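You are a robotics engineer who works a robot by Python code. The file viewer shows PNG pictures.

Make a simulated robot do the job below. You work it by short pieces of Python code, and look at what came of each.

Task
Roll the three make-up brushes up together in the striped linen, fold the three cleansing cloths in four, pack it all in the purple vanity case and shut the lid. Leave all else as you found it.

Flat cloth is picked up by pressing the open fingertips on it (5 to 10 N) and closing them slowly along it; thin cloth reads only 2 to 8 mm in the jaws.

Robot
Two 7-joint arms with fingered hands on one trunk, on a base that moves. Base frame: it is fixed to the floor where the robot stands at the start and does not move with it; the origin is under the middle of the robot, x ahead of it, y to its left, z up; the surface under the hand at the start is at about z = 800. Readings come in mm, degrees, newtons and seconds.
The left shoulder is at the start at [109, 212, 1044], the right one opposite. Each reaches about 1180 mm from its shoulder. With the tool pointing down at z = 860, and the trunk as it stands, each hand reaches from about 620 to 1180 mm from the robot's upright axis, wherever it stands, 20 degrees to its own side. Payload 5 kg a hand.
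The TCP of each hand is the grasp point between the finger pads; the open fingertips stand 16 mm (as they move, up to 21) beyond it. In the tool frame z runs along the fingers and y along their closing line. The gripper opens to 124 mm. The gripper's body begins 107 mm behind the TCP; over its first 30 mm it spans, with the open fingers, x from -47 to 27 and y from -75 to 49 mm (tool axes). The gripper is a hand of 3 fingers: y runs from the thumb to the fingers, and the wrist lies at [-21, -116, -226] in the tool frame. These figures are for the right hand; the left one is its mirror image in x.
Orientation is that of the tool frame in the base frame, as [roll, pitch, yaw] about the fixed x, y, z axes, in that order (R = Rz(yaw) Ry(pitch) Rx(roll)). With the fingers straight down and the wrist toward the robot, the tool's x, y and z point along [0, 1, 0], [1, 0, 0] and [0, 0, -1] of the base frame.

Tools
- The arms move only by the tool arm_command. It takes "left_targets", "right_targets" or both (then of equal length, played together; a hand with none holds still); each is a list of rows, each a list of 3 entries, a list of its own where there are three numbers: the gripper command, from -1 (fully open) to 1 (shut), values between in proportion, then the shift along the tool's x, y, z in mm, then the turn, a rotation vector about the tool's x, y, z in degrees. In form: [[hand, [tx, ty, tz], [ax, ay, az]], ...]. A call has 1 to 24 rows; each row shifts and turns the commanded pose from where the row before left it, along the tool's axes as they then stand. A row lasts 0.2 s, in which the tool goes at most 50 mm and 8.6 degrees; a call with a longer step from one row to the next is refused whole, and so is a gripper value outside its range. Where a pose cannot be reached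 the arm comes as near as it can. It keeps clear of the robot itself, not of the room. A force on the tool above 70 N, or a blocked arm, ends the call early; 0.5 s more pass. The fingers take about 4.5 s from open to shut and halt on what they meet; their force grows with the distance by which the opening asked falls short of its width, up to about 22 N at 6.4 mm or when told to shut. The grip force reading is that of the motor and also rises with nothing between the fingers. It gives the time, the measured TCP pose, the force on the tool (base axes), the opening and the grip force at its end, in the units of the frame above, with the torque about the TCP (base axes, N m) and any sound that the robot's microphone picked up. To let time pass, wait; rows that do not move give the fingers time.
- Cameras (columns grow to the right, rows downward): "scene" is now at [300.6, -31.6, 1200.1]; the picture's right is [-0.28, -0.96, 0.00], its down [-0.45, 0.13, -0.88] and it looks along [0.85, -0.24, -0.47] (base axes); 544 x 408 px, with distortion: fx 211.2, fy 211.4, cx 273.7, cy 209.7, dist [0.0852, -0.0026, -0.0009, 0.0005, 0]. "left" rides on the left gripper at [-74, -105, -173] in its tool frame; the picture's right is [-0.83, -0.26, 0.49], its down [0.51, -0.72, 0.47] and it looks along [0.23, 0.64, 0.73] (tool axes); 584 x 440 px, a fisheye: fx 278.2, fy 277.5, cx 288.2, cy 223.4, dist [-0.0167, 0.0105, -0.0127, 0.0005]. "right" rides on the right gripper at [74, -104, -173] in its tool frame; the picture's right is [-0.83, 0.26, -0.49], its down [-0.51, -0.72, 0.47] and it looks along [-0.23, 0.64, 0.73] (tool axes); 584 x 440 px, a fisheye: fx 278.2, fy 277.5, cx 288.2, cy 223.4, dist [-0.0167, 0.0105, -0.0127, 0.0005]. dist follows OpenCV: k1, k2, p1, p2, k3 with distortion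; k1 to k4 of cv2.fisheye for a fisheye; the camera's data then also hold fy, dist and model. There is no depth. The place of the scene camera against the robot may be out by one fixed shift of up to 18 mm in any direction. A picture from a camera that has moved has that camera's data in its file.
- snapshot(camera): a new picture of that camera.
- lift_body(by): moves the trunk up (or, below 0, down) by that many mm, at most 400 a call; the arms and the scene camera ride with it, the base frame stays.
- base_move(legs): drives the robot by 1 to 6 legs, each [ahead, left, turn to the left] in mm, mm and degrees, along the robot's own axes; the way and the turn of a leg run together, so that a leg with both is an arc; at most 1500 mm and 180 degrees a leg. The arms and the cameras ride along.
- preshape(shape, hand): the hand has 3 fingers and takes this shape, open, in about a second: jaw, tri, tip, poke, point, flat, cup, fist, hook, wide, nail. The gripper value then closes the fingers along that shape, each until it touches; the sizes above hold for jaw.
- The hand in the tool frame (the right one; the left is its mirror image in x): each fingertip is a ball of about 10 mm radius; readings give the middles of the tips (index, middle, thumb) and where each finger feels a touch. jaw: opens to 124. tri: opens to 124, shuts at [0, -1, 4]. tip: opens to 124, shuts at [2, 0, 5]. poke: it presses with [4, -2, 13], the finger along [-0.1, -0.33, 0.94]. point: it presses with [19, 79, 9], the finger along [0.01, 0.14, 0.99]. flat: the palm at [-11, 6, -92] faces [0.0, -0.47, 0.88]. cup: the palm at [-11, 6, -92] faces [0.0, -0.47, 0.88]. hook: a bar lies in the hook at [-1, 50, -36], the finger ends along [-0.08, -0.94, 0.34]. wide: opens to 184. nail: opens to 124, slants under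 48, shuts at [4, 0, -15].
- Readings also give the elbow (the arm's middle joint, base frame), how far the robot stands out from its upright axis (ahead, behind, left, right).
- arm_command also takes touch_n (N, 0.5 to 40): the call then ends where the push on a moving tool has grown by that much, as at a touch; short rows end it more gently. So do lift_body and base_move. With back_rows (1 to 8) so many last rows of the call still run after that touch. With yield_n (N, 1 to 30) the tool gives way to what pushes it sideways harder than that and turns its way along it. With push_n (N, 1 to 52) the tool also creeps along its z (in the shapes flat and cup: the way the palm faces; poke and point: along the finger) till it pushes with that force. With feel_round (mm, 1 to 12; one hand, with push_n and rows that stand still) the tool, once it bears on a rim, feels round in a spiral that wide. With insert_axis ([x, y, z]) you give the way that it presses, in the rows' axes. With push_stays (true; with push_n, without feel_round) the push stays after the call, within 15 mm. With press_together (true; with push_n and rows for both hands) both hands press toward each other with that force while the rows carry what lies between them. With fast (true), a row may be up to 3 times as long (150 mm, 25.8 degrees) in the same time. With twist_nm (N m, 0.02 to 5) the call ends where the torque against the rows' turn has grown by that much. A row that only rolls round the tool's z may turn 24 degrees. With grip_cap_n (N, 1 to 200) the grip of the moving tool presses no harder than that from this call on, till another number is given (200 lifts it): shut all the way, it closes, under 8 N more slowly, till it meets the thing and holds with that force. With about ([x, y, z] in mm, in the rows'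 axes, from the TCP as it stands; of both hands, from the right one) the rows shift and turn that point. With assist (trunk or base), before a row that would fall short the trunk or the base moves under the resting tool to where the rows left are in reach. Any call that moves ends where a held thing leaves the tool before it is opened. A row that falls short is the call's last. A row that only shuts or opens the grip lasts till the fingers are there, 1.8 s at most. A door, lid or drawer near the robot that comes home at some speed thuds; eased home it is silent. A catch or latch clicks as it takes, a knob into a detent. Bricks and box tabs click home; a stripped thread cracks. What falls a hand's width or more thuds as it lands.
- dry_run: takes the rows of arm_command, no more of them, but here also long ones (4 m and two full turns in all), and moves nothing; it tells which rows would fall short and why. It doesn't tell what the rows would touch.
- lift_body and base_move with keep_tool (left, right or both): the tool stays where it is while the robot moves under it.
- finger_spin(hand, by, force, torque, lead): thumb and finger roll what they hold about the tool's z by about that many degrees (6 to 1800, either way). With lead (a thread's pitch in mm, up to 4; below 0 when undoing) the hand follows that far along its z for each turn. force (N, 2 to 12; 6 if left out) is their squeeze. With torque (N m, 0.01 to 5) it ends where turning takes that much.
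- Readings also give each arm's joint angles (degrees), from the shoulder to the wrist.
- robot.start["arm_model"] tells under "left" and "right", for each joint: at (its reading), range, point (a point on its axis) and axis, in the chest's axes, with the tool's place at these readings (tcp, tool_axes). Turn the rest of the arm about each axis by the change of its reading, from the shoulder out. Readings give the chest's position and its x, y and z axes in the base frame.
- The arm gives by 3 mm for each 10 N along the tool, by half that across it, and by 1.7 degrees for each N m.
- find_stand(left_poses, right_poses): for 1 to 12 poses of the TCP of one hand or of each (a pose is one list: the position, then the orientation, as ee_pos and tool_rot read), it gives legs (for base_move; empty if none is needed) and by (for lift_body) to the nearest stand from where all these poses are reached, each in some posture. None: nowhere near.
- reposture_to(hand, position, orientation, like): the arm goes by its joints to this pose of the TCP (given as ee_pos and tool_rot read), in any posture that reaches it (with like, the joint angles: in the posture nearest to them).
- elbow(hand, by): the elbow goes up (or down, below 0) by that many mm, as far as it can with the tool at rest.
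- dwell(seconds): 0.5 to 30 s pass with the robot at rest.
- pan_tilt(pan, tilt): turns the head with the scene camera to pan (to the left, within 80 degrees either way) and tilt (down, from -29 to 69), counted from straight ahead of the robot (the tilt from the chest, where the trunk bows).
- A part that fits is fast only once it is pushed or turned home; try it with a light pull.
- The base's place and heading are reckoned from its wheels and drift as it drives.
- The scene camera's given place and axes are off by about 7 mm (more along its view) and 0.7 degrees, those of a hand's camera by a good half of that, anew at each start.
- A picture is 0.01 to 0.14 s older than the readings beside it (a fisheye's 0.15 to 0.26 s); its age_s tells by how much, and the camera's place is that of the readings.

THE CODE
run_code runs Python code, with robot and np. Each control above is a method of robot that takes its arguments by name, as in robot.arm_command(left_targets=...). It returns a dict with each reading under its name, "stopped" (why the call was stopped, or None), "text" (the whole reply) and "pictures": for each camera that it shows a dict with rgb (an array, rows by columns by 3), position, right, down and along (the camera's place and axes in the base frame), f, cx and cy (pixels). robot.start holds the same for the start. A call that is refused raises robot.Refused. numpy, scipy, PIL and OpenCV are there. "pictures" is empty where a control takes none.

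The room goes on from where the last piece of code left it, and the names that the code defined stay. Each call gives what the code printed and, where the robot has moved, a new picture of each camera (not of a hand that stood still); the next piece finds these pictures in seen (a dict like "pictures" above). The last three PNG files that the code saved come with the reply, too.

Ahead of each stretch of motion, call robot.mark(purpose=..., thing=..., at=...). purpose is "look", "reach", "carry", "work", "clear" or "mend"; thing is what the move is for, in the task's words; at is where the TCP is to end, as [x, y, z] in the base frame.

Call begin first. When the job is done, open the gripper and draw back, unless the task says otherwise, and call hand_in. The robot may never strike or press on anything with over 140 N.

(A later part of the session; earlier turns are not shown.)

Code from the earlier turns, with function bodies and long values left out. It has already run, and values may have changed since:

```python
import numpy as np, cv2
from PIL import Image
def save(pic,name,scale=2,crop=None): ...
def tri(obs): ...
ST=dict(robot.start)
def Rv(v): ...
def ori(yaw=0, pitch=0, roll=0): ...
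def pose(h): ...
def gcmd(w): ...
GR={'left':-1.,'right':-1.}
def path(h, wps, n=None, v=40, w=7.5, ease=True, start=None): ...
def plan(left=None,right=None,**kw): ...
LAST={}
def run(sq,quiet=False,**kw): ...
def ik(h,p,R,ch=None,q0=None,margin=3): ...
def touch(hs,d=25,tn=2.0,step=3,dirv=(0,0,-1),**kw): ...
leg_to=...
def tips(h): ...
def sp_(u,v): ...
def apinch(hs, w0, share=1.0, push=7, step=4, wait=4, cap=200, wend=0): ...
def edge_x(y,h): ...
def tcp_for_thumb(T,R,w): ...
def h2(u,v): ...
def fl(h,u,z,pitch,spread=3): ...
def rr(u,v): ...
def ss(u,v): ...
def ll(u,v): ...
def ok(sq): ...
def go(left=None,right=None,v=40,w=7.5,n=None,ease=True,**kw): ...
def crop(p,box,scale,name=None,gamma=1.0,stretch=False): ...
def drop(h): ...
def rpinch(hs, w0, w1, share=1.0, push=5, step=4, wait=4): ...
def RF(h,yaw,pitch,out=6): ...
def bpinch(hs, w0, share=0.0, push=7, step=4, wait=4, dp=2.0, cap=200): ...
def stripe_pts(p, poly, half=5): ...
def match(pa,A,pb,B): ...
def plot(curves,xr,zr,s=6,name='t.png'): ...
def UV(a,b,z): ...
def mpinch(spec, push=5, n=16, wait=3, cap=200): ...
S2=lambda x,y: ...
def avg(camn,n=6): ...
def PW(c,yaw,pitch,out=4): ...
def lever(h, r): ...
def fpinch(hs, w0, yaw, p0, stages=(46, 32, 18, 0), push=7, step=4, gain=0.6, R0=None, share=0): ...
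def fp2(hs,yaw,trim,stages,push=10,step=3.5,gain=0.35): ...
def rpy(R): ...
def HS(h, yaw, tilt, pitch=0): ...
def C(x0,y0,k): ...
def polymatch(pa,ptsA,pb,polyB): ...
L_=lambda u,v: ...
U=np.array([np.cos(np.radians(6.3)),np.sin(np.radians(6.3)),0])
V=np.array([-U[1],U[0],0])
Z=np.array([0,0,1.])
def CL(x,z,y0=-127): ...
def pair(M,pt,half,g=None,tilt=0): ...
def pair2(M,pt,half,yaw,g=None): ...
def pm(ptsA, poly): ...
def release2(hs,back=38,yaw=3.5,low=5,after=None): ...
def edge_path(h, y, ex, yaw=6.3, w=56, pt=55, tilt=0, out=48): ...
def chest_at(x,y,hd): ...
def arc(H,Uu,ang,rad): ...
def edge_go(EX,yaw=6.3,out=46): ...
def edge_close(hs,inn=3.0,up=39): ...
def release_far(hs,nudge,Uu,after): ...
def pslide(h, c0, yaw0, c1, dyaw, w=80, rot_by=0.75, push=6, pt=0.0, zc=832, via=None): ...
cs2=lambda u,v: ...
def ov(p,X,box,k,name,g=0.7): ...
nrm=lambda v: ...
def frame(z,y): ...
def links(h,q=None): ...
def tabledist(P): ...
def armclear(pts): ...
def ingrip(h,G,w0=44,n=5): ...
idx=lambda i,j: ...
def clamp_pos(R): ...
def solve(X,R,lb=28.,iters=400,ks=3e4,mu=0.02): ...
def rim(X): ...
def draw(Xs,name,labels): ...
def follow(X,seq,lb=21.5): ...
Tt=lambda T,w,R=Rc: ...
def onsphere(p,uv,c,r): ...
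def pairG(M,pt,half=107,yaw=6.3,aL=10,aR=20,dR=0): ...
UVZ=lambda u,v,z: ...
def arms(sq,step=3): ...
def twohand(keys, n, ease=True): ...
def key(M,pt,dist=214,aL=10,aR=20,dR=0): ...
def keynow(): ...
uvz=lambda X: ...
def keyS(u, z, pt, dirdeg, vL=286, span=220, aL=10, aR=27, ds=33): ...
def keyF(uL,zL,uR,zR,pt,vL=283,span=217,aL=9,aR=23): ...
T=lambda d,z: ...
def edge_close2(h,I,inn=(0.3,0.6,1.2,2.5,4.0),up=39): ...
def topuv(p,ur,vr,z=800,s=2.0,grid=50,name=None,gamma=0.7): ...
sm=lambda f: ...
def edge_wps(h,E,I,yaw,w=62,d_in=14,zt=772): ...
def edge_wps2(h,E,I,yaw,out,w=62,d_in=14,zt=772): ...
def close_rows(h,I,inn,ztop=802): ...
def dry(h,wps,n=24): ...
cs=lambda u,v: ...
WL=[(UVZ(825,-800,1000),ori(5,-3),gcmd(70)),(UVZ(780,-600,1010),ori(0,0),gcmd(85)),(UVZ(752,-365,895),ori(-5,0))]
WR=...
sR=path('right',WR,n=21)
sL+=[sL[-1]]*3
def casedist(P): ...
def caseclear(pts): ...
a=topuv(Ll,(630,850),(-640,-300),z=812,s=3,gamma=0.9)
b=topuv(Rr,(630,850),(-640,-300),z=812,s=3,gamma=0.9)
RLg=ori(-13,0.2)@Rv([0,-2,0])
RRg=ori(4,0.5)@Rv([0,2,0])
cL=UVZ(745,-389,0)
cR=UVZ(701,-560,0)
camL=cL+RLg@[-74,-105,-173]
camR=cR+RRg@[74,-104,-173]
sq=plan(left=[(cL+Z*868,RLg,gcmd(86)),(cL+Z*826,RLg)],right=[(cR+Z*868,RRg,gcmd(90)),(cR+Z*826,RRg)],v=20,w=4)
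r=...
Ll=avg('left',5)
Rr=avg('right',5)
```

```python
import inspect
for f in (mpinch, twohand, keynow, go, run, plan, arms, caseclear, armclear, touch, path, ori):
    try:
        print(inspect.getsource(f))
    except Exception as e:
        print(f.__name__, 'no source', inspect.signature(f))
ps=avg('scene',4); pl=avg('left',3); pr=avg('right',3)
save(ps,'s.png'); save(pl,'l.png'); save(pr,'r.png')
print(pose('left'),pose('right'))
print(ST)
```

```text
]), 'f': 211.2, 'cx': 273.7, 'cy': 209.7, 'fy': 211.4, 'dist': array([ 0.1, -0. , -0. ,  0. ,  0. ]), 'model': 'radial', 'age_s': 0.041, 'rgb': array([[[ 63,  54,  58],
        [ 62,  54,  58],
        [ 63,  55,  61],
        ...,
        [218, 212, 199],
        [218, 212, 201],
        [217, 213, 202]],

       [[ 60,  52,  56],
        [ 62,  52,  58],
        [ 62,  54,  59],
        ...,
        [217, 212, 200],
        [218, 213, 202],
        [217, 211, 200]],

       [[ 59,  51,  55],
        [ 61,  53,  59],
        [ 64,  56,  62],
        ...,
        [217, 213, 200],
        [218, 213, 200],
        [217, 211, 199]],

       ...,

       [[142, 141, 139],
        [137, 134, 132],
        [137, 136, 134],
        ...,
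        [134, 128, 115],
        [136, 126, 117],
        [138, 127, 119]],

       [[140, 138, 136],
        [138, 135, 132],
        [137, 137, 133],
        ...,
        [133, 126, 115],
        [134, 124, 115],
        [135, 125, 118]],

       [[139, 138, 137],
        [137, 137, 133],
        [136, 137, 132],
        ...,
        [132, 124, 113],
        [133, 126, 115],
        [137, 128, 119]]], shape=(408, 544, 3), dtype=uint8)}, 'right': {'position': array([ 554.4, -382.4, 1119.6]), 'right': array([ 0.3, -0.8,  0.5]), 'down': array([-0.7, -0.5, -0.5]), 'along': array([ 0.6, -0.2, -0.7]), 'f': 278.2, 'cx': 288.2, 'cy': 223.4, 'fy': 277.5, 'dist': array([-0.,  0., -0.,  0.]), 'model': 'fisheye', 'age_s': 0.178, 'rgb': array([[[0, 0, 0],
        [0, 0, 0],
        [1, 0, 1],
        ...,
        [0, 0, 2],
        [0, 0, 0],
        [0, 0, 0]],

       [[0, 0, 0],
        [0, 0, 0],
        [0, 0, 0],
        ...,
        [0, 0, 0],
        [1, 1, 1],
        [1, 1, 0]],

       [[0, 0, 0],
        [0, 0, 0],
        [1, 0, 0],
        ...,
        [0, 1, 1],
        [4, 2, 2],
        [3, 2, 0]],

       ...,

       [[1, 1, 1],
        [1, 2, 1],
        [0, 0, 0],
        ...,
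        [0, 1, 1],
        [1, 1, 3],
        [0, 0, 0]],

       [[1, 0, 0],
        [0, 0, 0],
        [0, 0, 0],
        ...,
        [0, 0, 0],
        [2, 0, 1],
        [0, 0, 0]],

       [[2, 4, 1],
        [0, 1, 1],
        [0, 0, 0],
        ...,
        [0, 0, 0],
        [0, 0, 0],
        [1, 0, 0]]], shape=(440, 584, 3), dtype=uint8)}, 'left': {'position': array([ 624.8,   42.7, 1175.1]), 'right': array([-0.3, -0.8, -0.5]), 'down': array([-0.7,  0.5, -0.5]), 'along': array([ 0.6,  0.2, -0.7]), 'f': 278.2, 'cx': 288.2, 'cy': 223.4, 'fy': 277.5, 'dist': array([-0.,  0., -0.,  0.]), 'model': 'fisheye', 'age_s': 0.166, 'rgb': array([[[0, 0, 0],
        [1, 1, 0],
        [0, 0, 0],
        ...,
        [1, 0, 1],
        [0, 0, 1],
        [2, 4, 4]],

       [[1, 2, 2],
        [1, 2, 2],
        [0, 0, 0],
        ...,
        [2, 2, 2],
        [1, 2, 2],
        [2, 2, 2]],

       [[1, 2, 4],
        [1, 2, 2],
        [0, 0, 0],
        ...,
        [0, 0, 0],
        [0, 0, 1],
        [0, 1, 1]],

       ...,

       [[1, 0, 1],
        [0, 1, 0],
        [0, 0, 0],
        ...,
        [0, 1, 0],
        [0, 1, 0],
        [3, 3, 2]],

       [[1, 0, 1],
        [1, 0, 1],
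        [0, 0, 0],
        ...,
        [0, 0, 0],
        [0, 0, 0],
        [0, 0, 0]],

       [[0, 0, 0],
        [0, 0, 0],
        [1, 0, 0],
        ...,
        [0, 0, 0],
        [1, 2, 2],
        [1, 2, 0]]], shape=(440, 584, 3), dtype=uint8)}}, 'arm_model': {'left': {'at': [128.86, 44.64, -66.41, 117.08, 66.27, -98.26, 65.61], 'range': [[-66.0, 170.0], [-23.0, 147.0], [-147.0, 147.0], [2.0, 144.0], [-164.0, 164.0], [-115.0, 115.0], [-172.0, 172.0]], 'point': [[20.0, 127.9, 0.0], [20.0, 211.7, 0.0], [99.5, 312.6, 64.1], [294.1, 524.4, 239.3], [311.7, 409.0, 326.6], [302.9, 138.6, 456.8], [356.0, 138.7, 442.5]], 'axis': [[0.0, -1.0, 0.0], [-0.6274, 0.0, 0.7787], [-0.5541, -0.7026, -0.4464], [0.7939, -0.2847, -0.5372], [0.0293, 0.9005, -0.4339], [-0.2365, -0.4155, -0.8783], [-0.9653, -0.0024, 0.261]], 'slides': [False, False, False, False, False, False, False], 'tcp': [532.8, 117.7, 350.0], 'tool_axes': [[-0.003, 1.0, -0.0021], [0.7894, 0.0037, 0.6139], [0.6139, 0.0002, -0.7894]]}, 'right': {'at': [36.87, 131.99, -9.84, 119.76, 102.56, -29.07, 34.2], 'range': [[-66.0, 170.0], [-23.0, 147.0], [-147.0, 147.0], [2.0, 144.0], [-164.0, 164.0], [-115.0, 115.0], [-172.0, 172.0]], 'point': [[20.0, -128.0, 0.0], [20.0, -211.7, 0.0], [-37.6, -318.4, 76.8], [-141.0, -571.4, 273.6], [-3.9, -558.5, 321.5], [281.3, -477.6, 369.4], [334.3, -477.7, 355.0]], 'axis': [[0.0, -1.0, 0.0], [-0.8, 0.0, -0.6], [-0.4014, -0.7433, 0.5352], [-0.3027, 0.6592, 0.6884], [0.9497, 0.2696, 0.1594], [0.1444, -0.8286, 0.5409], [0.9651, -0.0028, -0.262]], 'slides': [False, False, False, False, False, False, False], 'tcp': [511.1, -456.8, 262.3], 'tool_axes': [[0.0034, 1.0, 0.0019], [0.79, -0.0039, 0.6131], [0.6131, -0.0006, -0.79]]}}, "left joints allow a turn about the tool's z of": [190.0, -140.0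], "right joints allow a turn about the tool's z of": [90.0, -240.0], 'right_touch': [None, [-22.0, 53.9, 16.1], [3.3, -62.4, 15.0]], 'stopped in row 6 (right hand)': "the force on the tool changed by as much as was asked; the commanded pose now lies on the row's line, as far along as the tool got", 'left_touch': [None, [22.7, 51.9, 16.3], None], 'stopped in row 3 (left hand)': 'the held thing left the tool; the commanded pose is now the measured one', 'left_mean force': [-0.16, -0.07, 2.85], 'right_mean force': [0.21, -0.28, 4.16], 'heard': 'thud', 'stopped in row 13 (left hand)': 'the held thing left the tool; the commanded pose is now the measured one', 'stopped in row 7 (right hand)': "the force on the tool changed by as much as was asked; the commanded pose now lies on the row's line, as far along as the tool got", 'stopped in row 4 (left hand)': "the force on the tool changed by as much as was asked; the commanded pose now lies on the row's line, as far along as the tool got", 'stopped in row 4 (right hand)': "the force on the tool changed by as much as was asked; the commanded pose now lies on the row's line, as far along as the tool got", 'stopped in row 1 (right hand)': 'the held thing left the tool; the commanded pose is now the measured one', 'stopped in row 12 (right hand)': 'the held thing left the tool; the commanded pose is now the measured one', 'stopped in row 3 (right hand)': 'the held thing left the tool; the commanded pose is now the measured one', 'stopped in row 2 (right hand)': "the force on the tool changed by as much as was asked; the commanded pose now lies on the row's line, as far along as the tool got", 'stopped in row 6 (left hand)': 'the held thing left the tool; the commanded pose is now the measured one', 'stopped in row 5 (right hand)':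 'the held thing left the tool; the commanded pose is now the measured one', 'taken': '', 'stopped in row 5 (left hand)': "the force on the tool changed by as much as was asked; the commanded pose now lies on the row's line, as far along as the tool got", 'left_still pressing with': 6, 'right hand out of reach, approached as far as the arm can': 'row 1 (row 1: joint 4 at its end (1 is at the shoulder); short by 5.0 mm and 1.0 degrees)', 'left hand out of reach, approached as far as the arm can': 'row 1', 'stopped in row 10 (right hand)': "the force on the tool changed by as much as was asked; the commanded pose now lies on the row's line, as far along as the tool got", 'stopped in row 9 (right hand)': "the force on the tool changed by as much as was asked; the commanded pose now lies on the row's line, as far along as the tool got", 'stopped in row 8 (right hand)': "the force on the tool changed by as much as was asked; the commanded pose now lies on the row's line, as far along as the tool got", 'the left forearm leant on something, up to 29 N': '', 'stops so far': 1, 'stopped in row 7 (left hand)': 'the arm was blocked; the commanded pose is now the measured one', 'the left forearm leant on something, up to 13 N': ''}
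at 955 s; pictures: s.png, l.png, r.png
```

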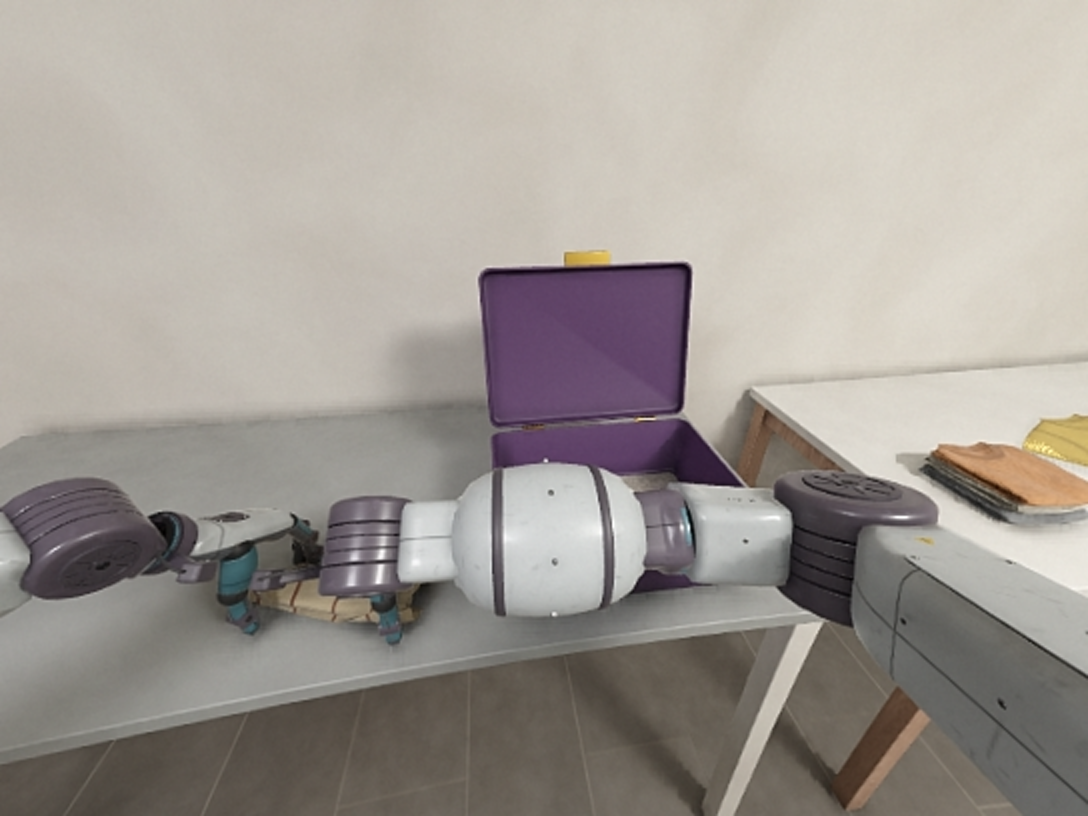

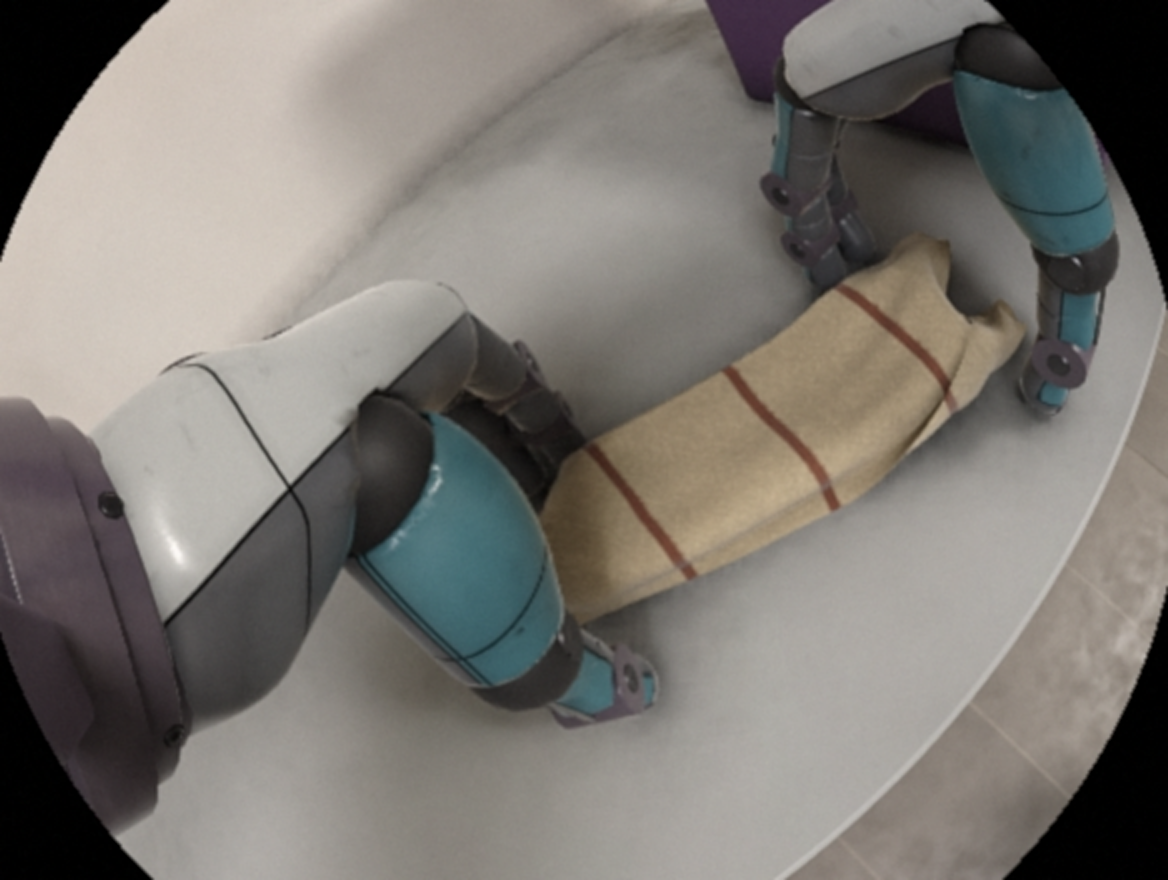

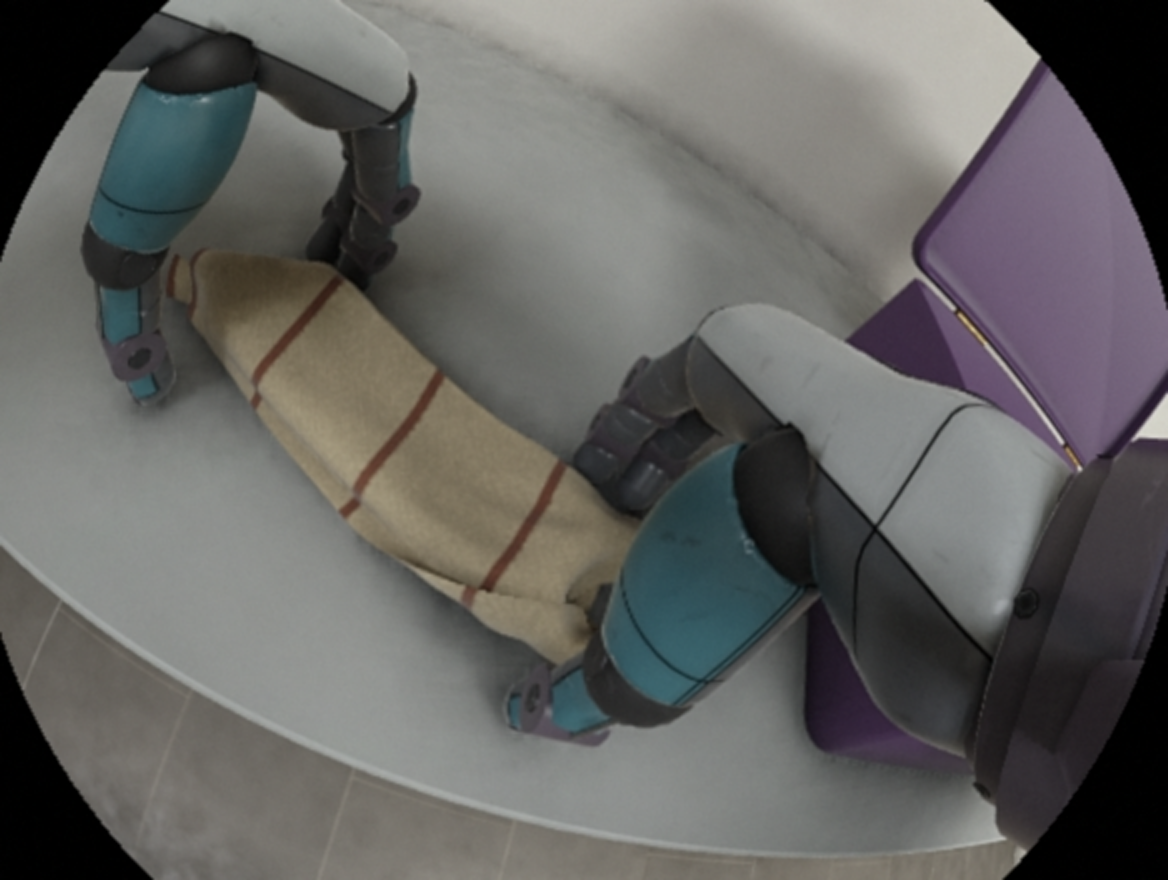

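```python
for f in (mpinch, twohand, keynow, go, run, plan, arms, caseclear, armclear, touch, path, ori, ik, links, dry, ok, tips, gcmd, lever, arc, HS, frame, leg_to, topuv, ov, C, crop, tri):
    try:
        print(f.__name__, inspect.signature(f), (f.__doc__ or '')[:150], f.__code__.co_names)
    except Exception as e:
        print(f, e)
np.set_printoptions(precision=2, suppress=True)
print(pose('left'),pose('right'))
print(tips('left'),tips('right'))
print(GR)
print(LAST['text'] if isinstance(LAST,dict) and 'text' in LAST else type(LAST))
```

```text
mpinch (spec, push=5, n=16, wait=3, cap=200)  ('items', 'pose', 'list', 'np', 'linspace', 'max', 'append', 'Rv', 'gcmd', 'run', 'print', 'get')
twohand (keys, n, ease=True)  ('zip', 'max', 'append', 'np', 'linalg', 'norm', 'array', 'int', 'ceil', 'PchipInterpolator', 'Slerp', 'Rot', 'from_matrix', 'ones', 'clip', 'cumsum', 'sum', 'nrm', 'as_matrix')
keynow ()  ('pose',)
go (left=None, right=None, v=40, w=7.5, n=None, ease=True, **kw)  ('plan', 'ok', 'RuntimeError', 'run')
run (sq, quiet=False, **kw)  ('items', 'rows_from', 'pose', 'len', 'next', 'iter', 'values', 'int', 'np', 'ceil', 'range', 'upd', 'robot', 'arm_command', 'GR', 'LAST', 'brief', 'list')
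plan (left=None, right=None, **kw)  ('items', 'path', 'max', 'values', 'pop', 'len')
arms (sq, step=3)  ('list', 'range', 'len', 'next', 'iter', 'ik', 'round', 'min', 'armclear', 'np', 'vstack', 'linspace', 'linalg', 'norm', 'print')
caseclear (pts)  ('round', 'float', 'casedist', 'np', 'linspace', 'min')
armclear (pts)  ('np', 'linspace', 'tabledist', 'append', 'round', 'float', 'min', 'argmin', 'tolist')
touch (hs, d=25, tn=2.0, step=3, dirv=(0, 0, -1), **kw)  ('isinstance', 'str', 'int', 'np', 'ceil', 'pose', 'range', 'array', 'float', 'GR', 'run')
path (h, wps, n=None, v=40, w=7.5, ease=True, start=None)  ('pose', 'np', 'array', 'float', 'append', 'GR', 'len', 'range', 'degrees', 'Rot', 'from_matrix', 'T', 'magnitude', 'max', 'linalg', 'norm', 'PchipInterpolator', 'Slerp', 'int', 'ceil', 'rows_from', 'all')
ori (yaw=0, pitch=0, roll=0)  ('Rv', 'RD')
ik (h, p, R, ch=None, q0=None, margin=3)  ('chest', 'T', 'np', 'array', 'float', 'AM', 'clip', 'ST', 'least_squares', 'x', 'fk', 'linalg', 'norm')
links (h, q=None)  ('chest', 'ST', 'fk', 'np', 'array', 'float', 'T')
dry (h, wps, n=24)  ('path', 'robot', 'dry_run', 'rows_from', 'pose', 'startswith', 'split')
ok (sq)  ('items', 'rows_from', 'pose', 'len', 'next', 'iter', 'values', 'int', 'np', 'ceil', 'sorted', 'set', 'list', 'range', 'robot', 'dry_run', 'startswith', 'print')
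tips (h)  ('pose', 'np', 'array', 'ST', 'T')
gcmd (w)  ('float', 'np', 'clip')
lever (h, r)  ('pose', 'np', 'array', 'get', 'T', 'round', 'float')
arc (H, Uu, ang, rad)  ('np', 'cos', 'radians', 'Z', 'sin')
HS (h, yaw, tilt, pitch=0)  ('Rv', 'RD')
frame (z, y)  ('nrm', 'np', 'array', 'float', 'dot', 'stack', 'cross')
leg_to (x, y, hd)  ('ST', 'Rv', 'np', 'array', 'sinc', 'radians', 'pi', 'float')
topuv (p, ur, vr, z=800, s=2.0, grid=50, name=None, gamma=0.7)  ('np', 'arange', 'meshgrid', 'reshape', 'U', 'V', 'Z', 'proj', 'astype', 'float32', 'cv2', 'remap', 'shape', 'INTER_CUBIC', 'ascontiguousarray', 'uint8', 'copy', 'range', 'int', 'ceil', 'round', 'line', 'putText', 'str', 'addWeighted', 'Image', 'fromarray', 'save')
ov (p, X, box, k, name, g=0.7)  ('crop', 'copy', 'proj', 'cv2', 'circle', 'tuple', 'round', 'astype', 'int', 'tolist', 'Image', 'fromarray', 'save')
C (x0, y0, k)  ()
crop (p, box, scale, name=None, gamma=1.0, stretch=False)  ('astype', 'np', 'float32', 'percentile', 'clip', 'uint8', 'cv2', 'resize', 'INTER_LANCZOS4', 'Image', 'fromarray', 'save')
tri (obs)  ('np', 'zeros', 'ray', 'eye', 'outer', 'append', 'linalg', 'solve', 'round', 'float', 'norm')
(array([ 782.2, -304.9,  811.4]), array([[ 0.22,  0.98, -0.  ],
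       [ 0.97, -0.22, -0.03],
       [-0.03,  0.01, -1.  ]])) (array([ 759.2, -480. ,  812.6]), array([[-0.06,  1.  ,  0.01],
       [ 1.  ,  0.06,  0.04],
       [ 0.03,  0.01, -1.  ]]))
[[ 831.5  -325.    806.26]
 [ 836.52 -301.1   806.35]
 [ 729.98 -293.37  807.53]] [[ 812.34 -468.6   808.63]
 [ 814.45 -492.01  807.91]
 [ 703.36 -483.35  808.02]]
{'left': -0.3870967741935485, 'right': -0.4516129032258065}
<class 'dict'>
at 955 s; pictures: none, as the robot has not moved
```

```python
M0,d0,RL0,RR0=keynow()
print(uvz(M0),d0,np.linalg.norm(d0))
angd=np.degrees(np.arctan2(d0[1],d0[0]))-96.3
print('rot needed',-angd)
def rigid(M,yaw,pitch):
    # rotate the pair rigidly by yaw about Z then pitch about the grips' line
    Ry=Rv([0,0,yaw]); d=Ry@d0
    Rp=Rv(-nrm(d)*pitch)
    return (M,d,Rp@Ry@RL0,Rp@Ry@RR0)
k=rigid(M0,0,10); print('check pitch sign: tool z',k[2][:,2], ori(-13,10)[:,2])
for pit in (8,14,20):
  keys=[(M0,d0,RL0,RR0),rigid(M0+[0,0,50],1,0),rigid(UVZ(735,-520,985),4,pit*0.3),rigid(UVZ(800,-700,1010),9,pit*0.7),rigid(UVZ(860,-880,985),13,pit),rigid(UVZ(872,-890,835),13,pit)]
  sq=twohand(keys,30)
  print(pit); arms(sq,5)
```

```text
[ 723. -475.  812.] [ 23.  175.1  -1.2] 176.60818214341035
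rot needed 13.783160608075377
check pitch sign: tool z [ 0.17 -0.06 -0.98] [ 0.17 -0.04 -0.98]
8
4  left err 0.0 elb [ 298.  -25. 1163.] tab 314 right err 0.0 elb [ 650. -975. 1106.] tab 314 gap 177.0
9  left err 0.0 elb [ 354.  -48. 1173.] tab 374 right err 0.0 elb [  639. -1045.  1142.] tab 354 gap 177.0
14  left err 0.0 elb [ 461. -120. 1169.] tab 384 right err 0.0 elb [  592. -1150.  1151.] tab 377 gap 177.0
19  left err 0.0 elb [ 552. -231. 1162.] tab 373 right err 0.0 elb [  532. -1227.  1153.] tab 374 gap 177.0
24  left err 0.0 elb [ 579. -289. 1142.] tab 331 right err 0.0 elb [  512. -1245.  1141.] tab 332 gap 177.0
29  left err 0.0 elb [ 571. -304. 1079.] tab 205 right err 0.0 elb [  509. -1235.  1092.] tab 206 gap 177.0
-1  left err 0.0 elb [ 571. -304. 1079.] tab 205 right err 0.0 elb [  509. -1235.  1092.] tab 206 gap 177.0
14
4  left err 0.0 elb [ 296.  -24. 1162.] tab 312 right err 0.0 elb [ 650. -975. 1106.] tab 313 gap 177.0
9  left err 0.0 elb [ 347.  -44. 1170.] tab 370 right err 0.0 elb [  639. -1046.  1142.] tab 354 gap 177.0
14  left err 0.0 elb [ 454. -115. 1160.] tab 377 right err 0.0 elb [  588. -1155.  1152.] tab 377 gap 177.0
19  left err 0.0 elb [ 546. -225. 1149.] tab 360 right err 0.0 elb [  523. -1237.  1155.] tab 364 gap 177.0
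24  left err 0.0 elb [ 574. -282. 1127.] tab 319 right err 0.0 elb [  500. -1256.  1143.] tab 320 gap 177.0
29  left err 0.0 elb [ 564. -298. 1063.] tab 193 right err 0.0 elb [  498. -1245.  1092.] tab 194 gap 177.0
-1  left err 0.0 elb [ 564. -298. 1063.] tab 193 right err 0.0 elb [  498. -1245.  1092.] tab 194 gap 177.0
20
4  left err 0.0 elb [ 293.  -23. 1162.] tab 311 right err 0.0 elb [ 650. -975. 1106.] tab 312 gap 177.0
9  left err 0.0 elb [ 340.  -42. 1167.] tab 366 right err 0.0 elb [  638. -1047.  1143.] tab 355 gap 177.0
14  left err 0.0 elb [ 447. -110. 1151.] tab 369 right err 0.0 elb [  585. -1161.  1152.] tab 370 gap 177.0
19  left err 0.0 elb [ 541. -220. 1134.] tab 346 right err 0.0 elb [  514. -1245.  1156.] tab 353 gap 177.0
24  left err 0.0 elb [ 568. -278. 1109.] tab 305 right err 0.0 elb [  489. -1265.  1144.] tab 307 gap 177.0
29  left err 0.0 elb [ 556. -294. 1046.] tab 179 right err 0.0 elb [  489. -1252.  1089.] tab 181 gap 177.0
-1  left err 0.0 elb [ 556. -294. 1046.] tab 179 right err 0.0 elb [  489. -1252.  1089.] tab 181 gap 177.0
at 955 s; pictures: none, as the robot has not moved
```

```python
robot.mark(purpose='reach',thing='the roll of brushes in the striped linen',at=[782,-305,811])
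r=mpinch({'left':(86,0,0),'right':(90,0,0)},push=5)
print(pose('left')[0],pose('right')[0])
print(tips('left'),tips('right'))
pl=avg('left',3); pr=avg('right',3)
save(pl,'l.png'); save(pr,'r.png')
```

```text
t 958.9 stopped: stopped in row 7 (right hand): the held thing left the tool; the commanded pose is now the measured one
  left [782.4, -305.9, 811.8] [180.0, 1.9, 77.2] F [-0.7, -0.4, 3.3] w 67.2 gf 0.1 elb [302.8, -31.1, 1127.1]
  right [758.8, -480.3, 812.6] [179.3, -2.0, 93.7] F [-0.3, -0.5, 2.2] w 72.8 gf 0.1 elb [634.9, -960.0, 1042.0]
[[-8.7, 41.9, 4.6], [15.9, 41.5, 5.2], [0.0, -46.0, 4.4]] [None, [22.0, 39.9, 16.1], [-4.9, -51.8, 15.8]]
[[8.4, 43.8, 4.6], [-16.3, 43.1, 3.5], [-0.1, -53.4, 2.8]] [None, [-21.1, 40.3, 15.6], None]
[ 782.4 -305.9  811.8] [ 758.8 -480.3  812.6]
[[ 821.3  -323.81  807.49]
 [ 826.35 -299.77  806.08]
 [ 737.51 -295.85  807.4 ]] [[ 802.01 -468.95  808.83]
 [ 802.89 -493.67  809.06]
 [ 705.55 -483.72  809.15]]
at 959 s; pictures: scene, right, left, l.png, r.png
```

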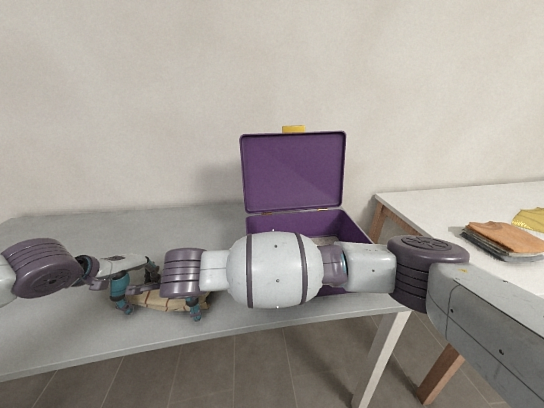

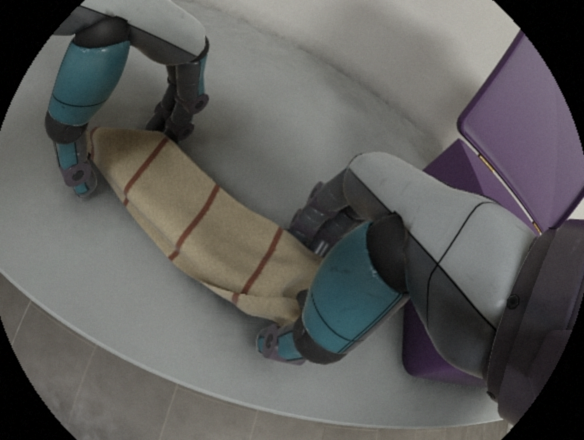

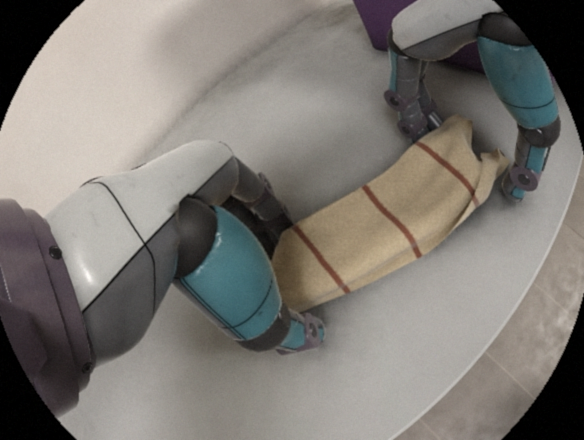

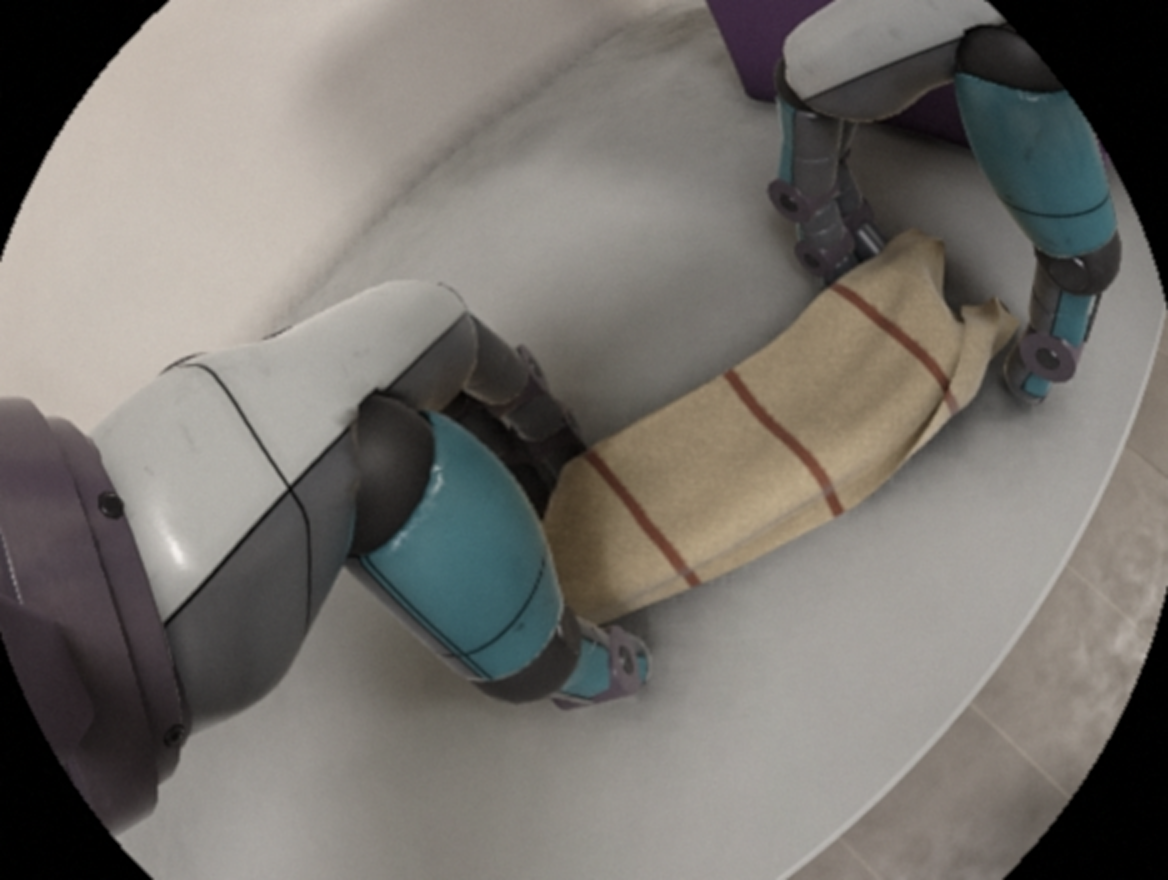

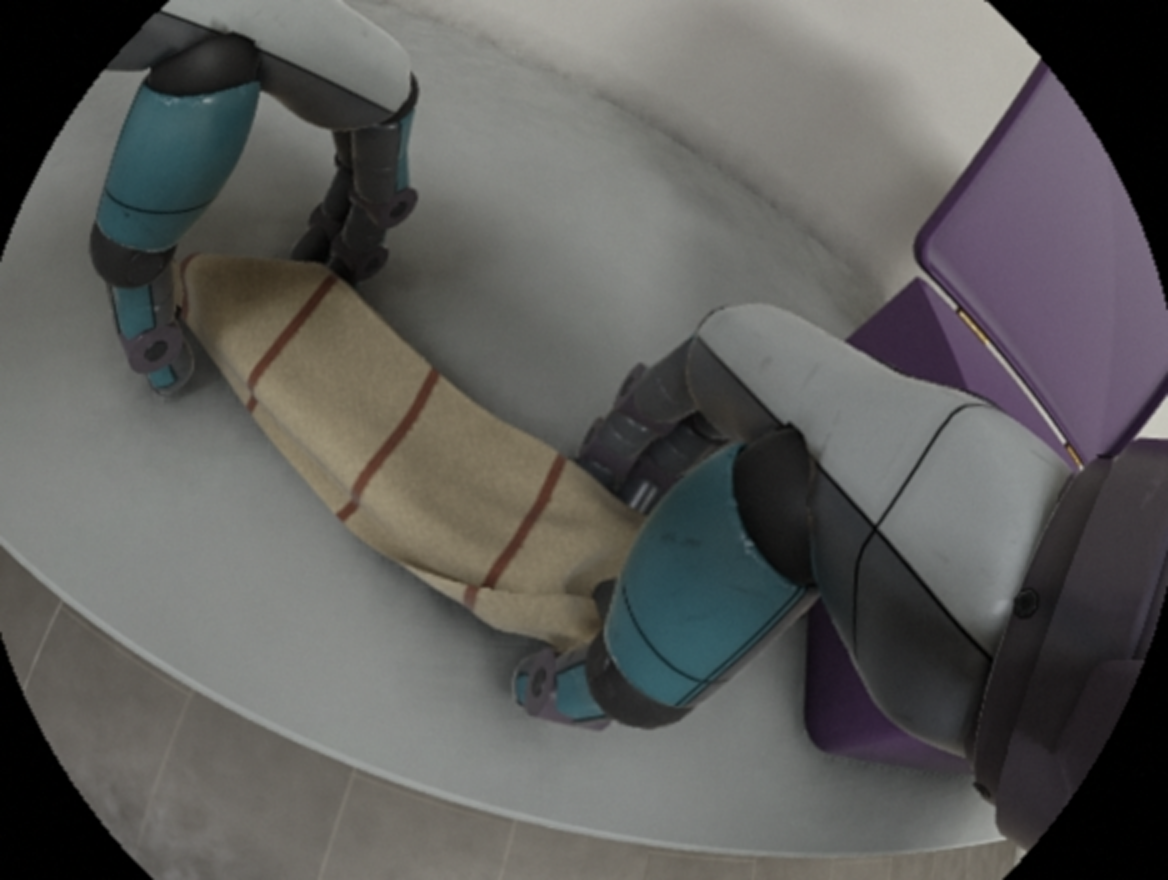

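```python
r=mpinch({'left':(63,0,0),'right':(68,0,0)},push=5,n=13)
print(pose('left')[0],pose('right')[0])
print(tips('left'),tips('right'))
pl=avg('left',3); pr=avg('right',3)
save(pl,'l.png'); save(pr,'r.png')
```

```text
t 966.9 stopped: None
  left [782.6, -304.4, 811.3] [180.0, 2.0, 77.5] F [1.0, 2.9, 5.6] w 37.7 gf 22.2 elb [302.8, -31.1, 1127.1]
  right [758.0, -481.3, 810.9] [179.3, -2.1, 93.7] F [-1.9, -4.0, 5.0] w 8.5 gf 21.9 elb [633.1, -961.1, 1038.9]
[[-8.0, 36.4, 5.7], [15.7, 20.0, 2.1], [2.0, -25.1, 2.9]] [[-7.7, 29.8, 6.1], None, [-0.6, -19.5, 3.9]]
[[7.9, 10.9, 3.6], [-15.0, 9.5, 3.0], [-2.4, -6.5, 0.0]] [[11.2, 8.9, 11.7], None, [1.7, -11.0, 13.4]]
[ 782.6 -304.4  811.3] [ 758.  -481.3  810.9]
[[ 816.36 -320.28  805.88]
 [ 805.51 -293.48  808.65]
 [ 758.51 -297.11  808.33]] [[ 768.4  -472.59  807.73]
 [ 768.48 -495.54  807.47]
 [ 751.67 -484.11  810.73]]
at 969 s; pictures: scene, right, left, l.png, r.png
```

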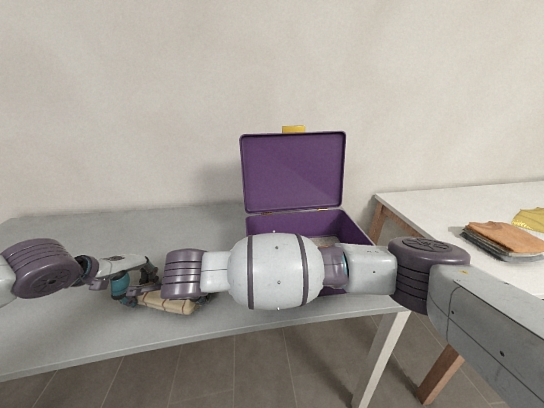

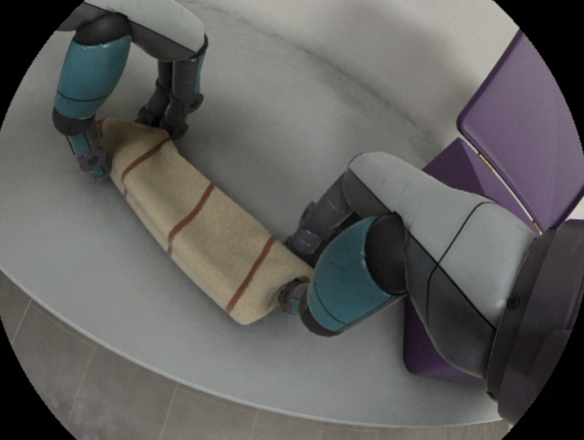

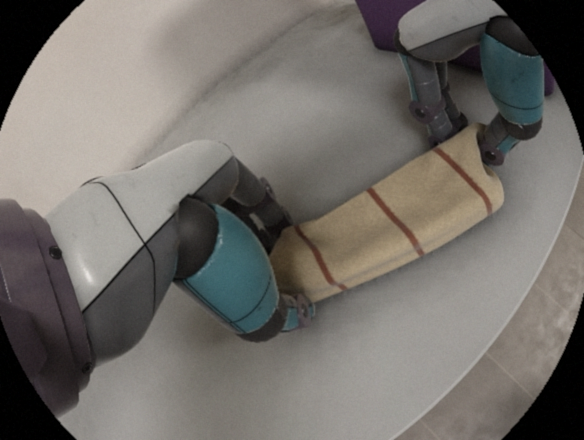

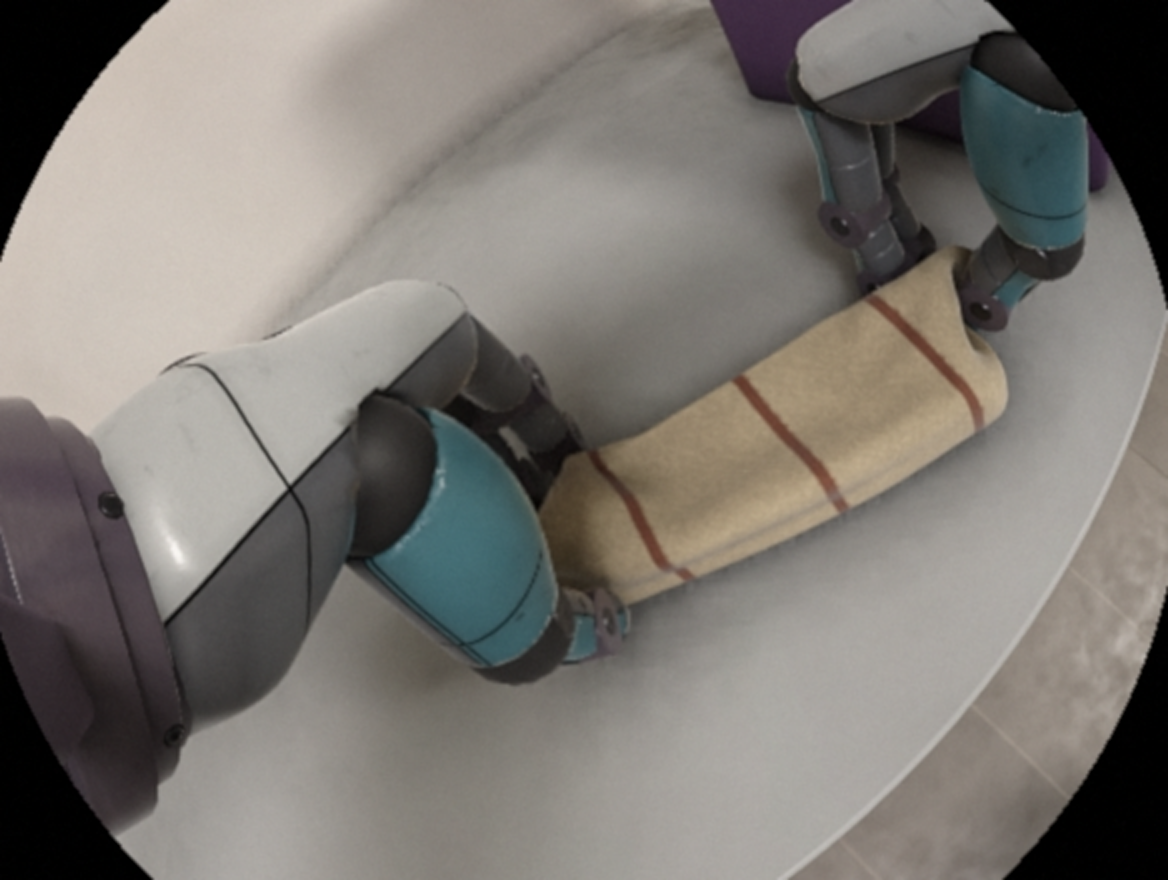

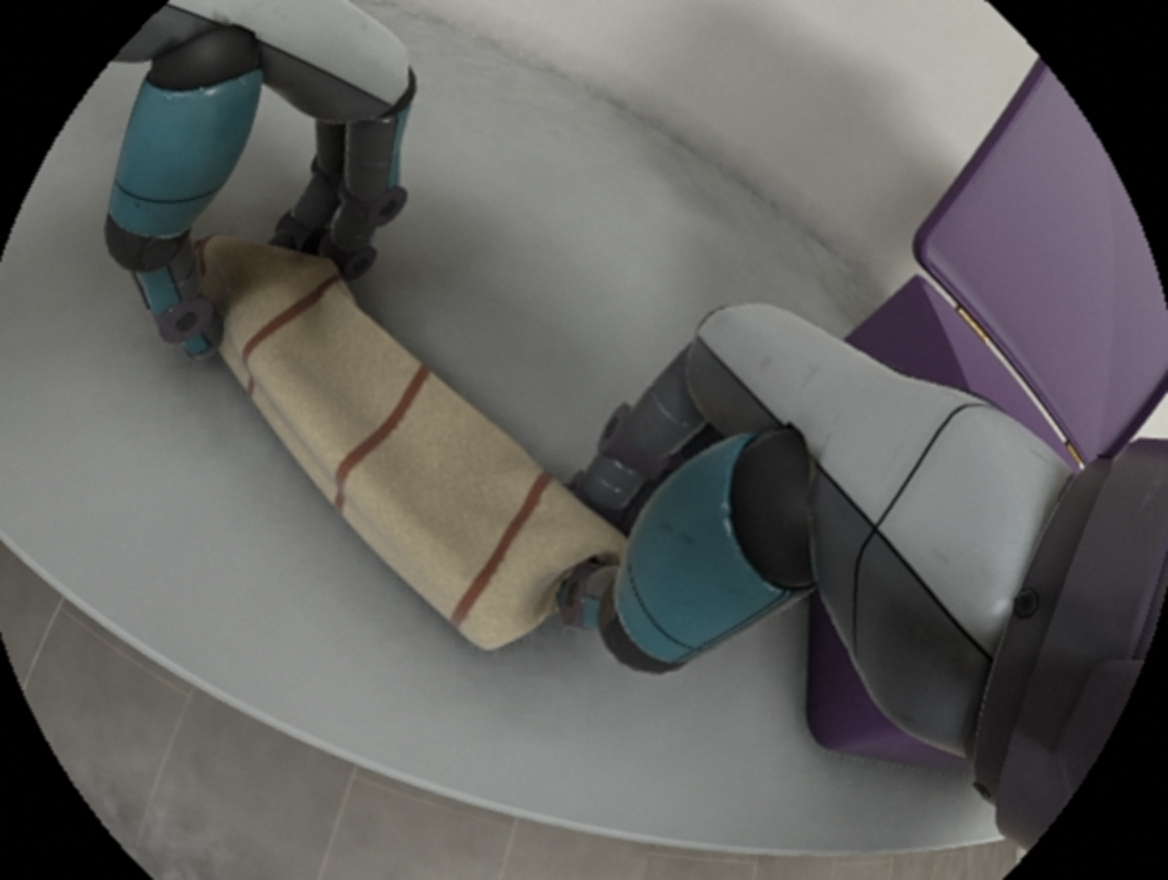

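```python
M0,d0,RL0,RR0=keynow()
def rigid(M,yaw,pitch,short=0):
    Ry=Rv([0,0,yaw]); d=Ry@d0
    Rp=Rv(-nrm(d)*pitch)
    return (M,d-nrm(d)*short,Rp@Ry@RL0,Rp@Ry@RR0)
robot.mark(purpose='carry',thing='the roll of brushes in the striped linen',at=[782,-307,856])
sq=twohand([(M0,d0,RL0,RR0),rigid(M0+[0,0,12],0,0,3),rigid(M0+[0,0,45],1,0,4)],7)
print(ok(sq))
r=run(sq)
pl=avg('left',3); pr=avg('right',3); ps=avg('scene',3)
save(pl,'l.png'); save(pr,'r.png'); crop(ps,(80,240,260,350),6,'s.png')
```

```text
True
t 971.9 stopped: None
  left [781.0, -307.7, 853.9] [-180.0, 1.9, 78.3] F [-0.1, -0.5, 0.1] w 12.9 gf 15.2 elb [297.9, -27.0, 1137.9]
  right [760.5, -477.6, 854.1] [179.4, -2.1, 94.8] F [-0.2, 0.0, -0.3] w 6.9 gf 21.9 elb [640.9, -959.9, 1060.9]
at 973 s; pictures: scene, right, left, l.png, r.png, s.png
```

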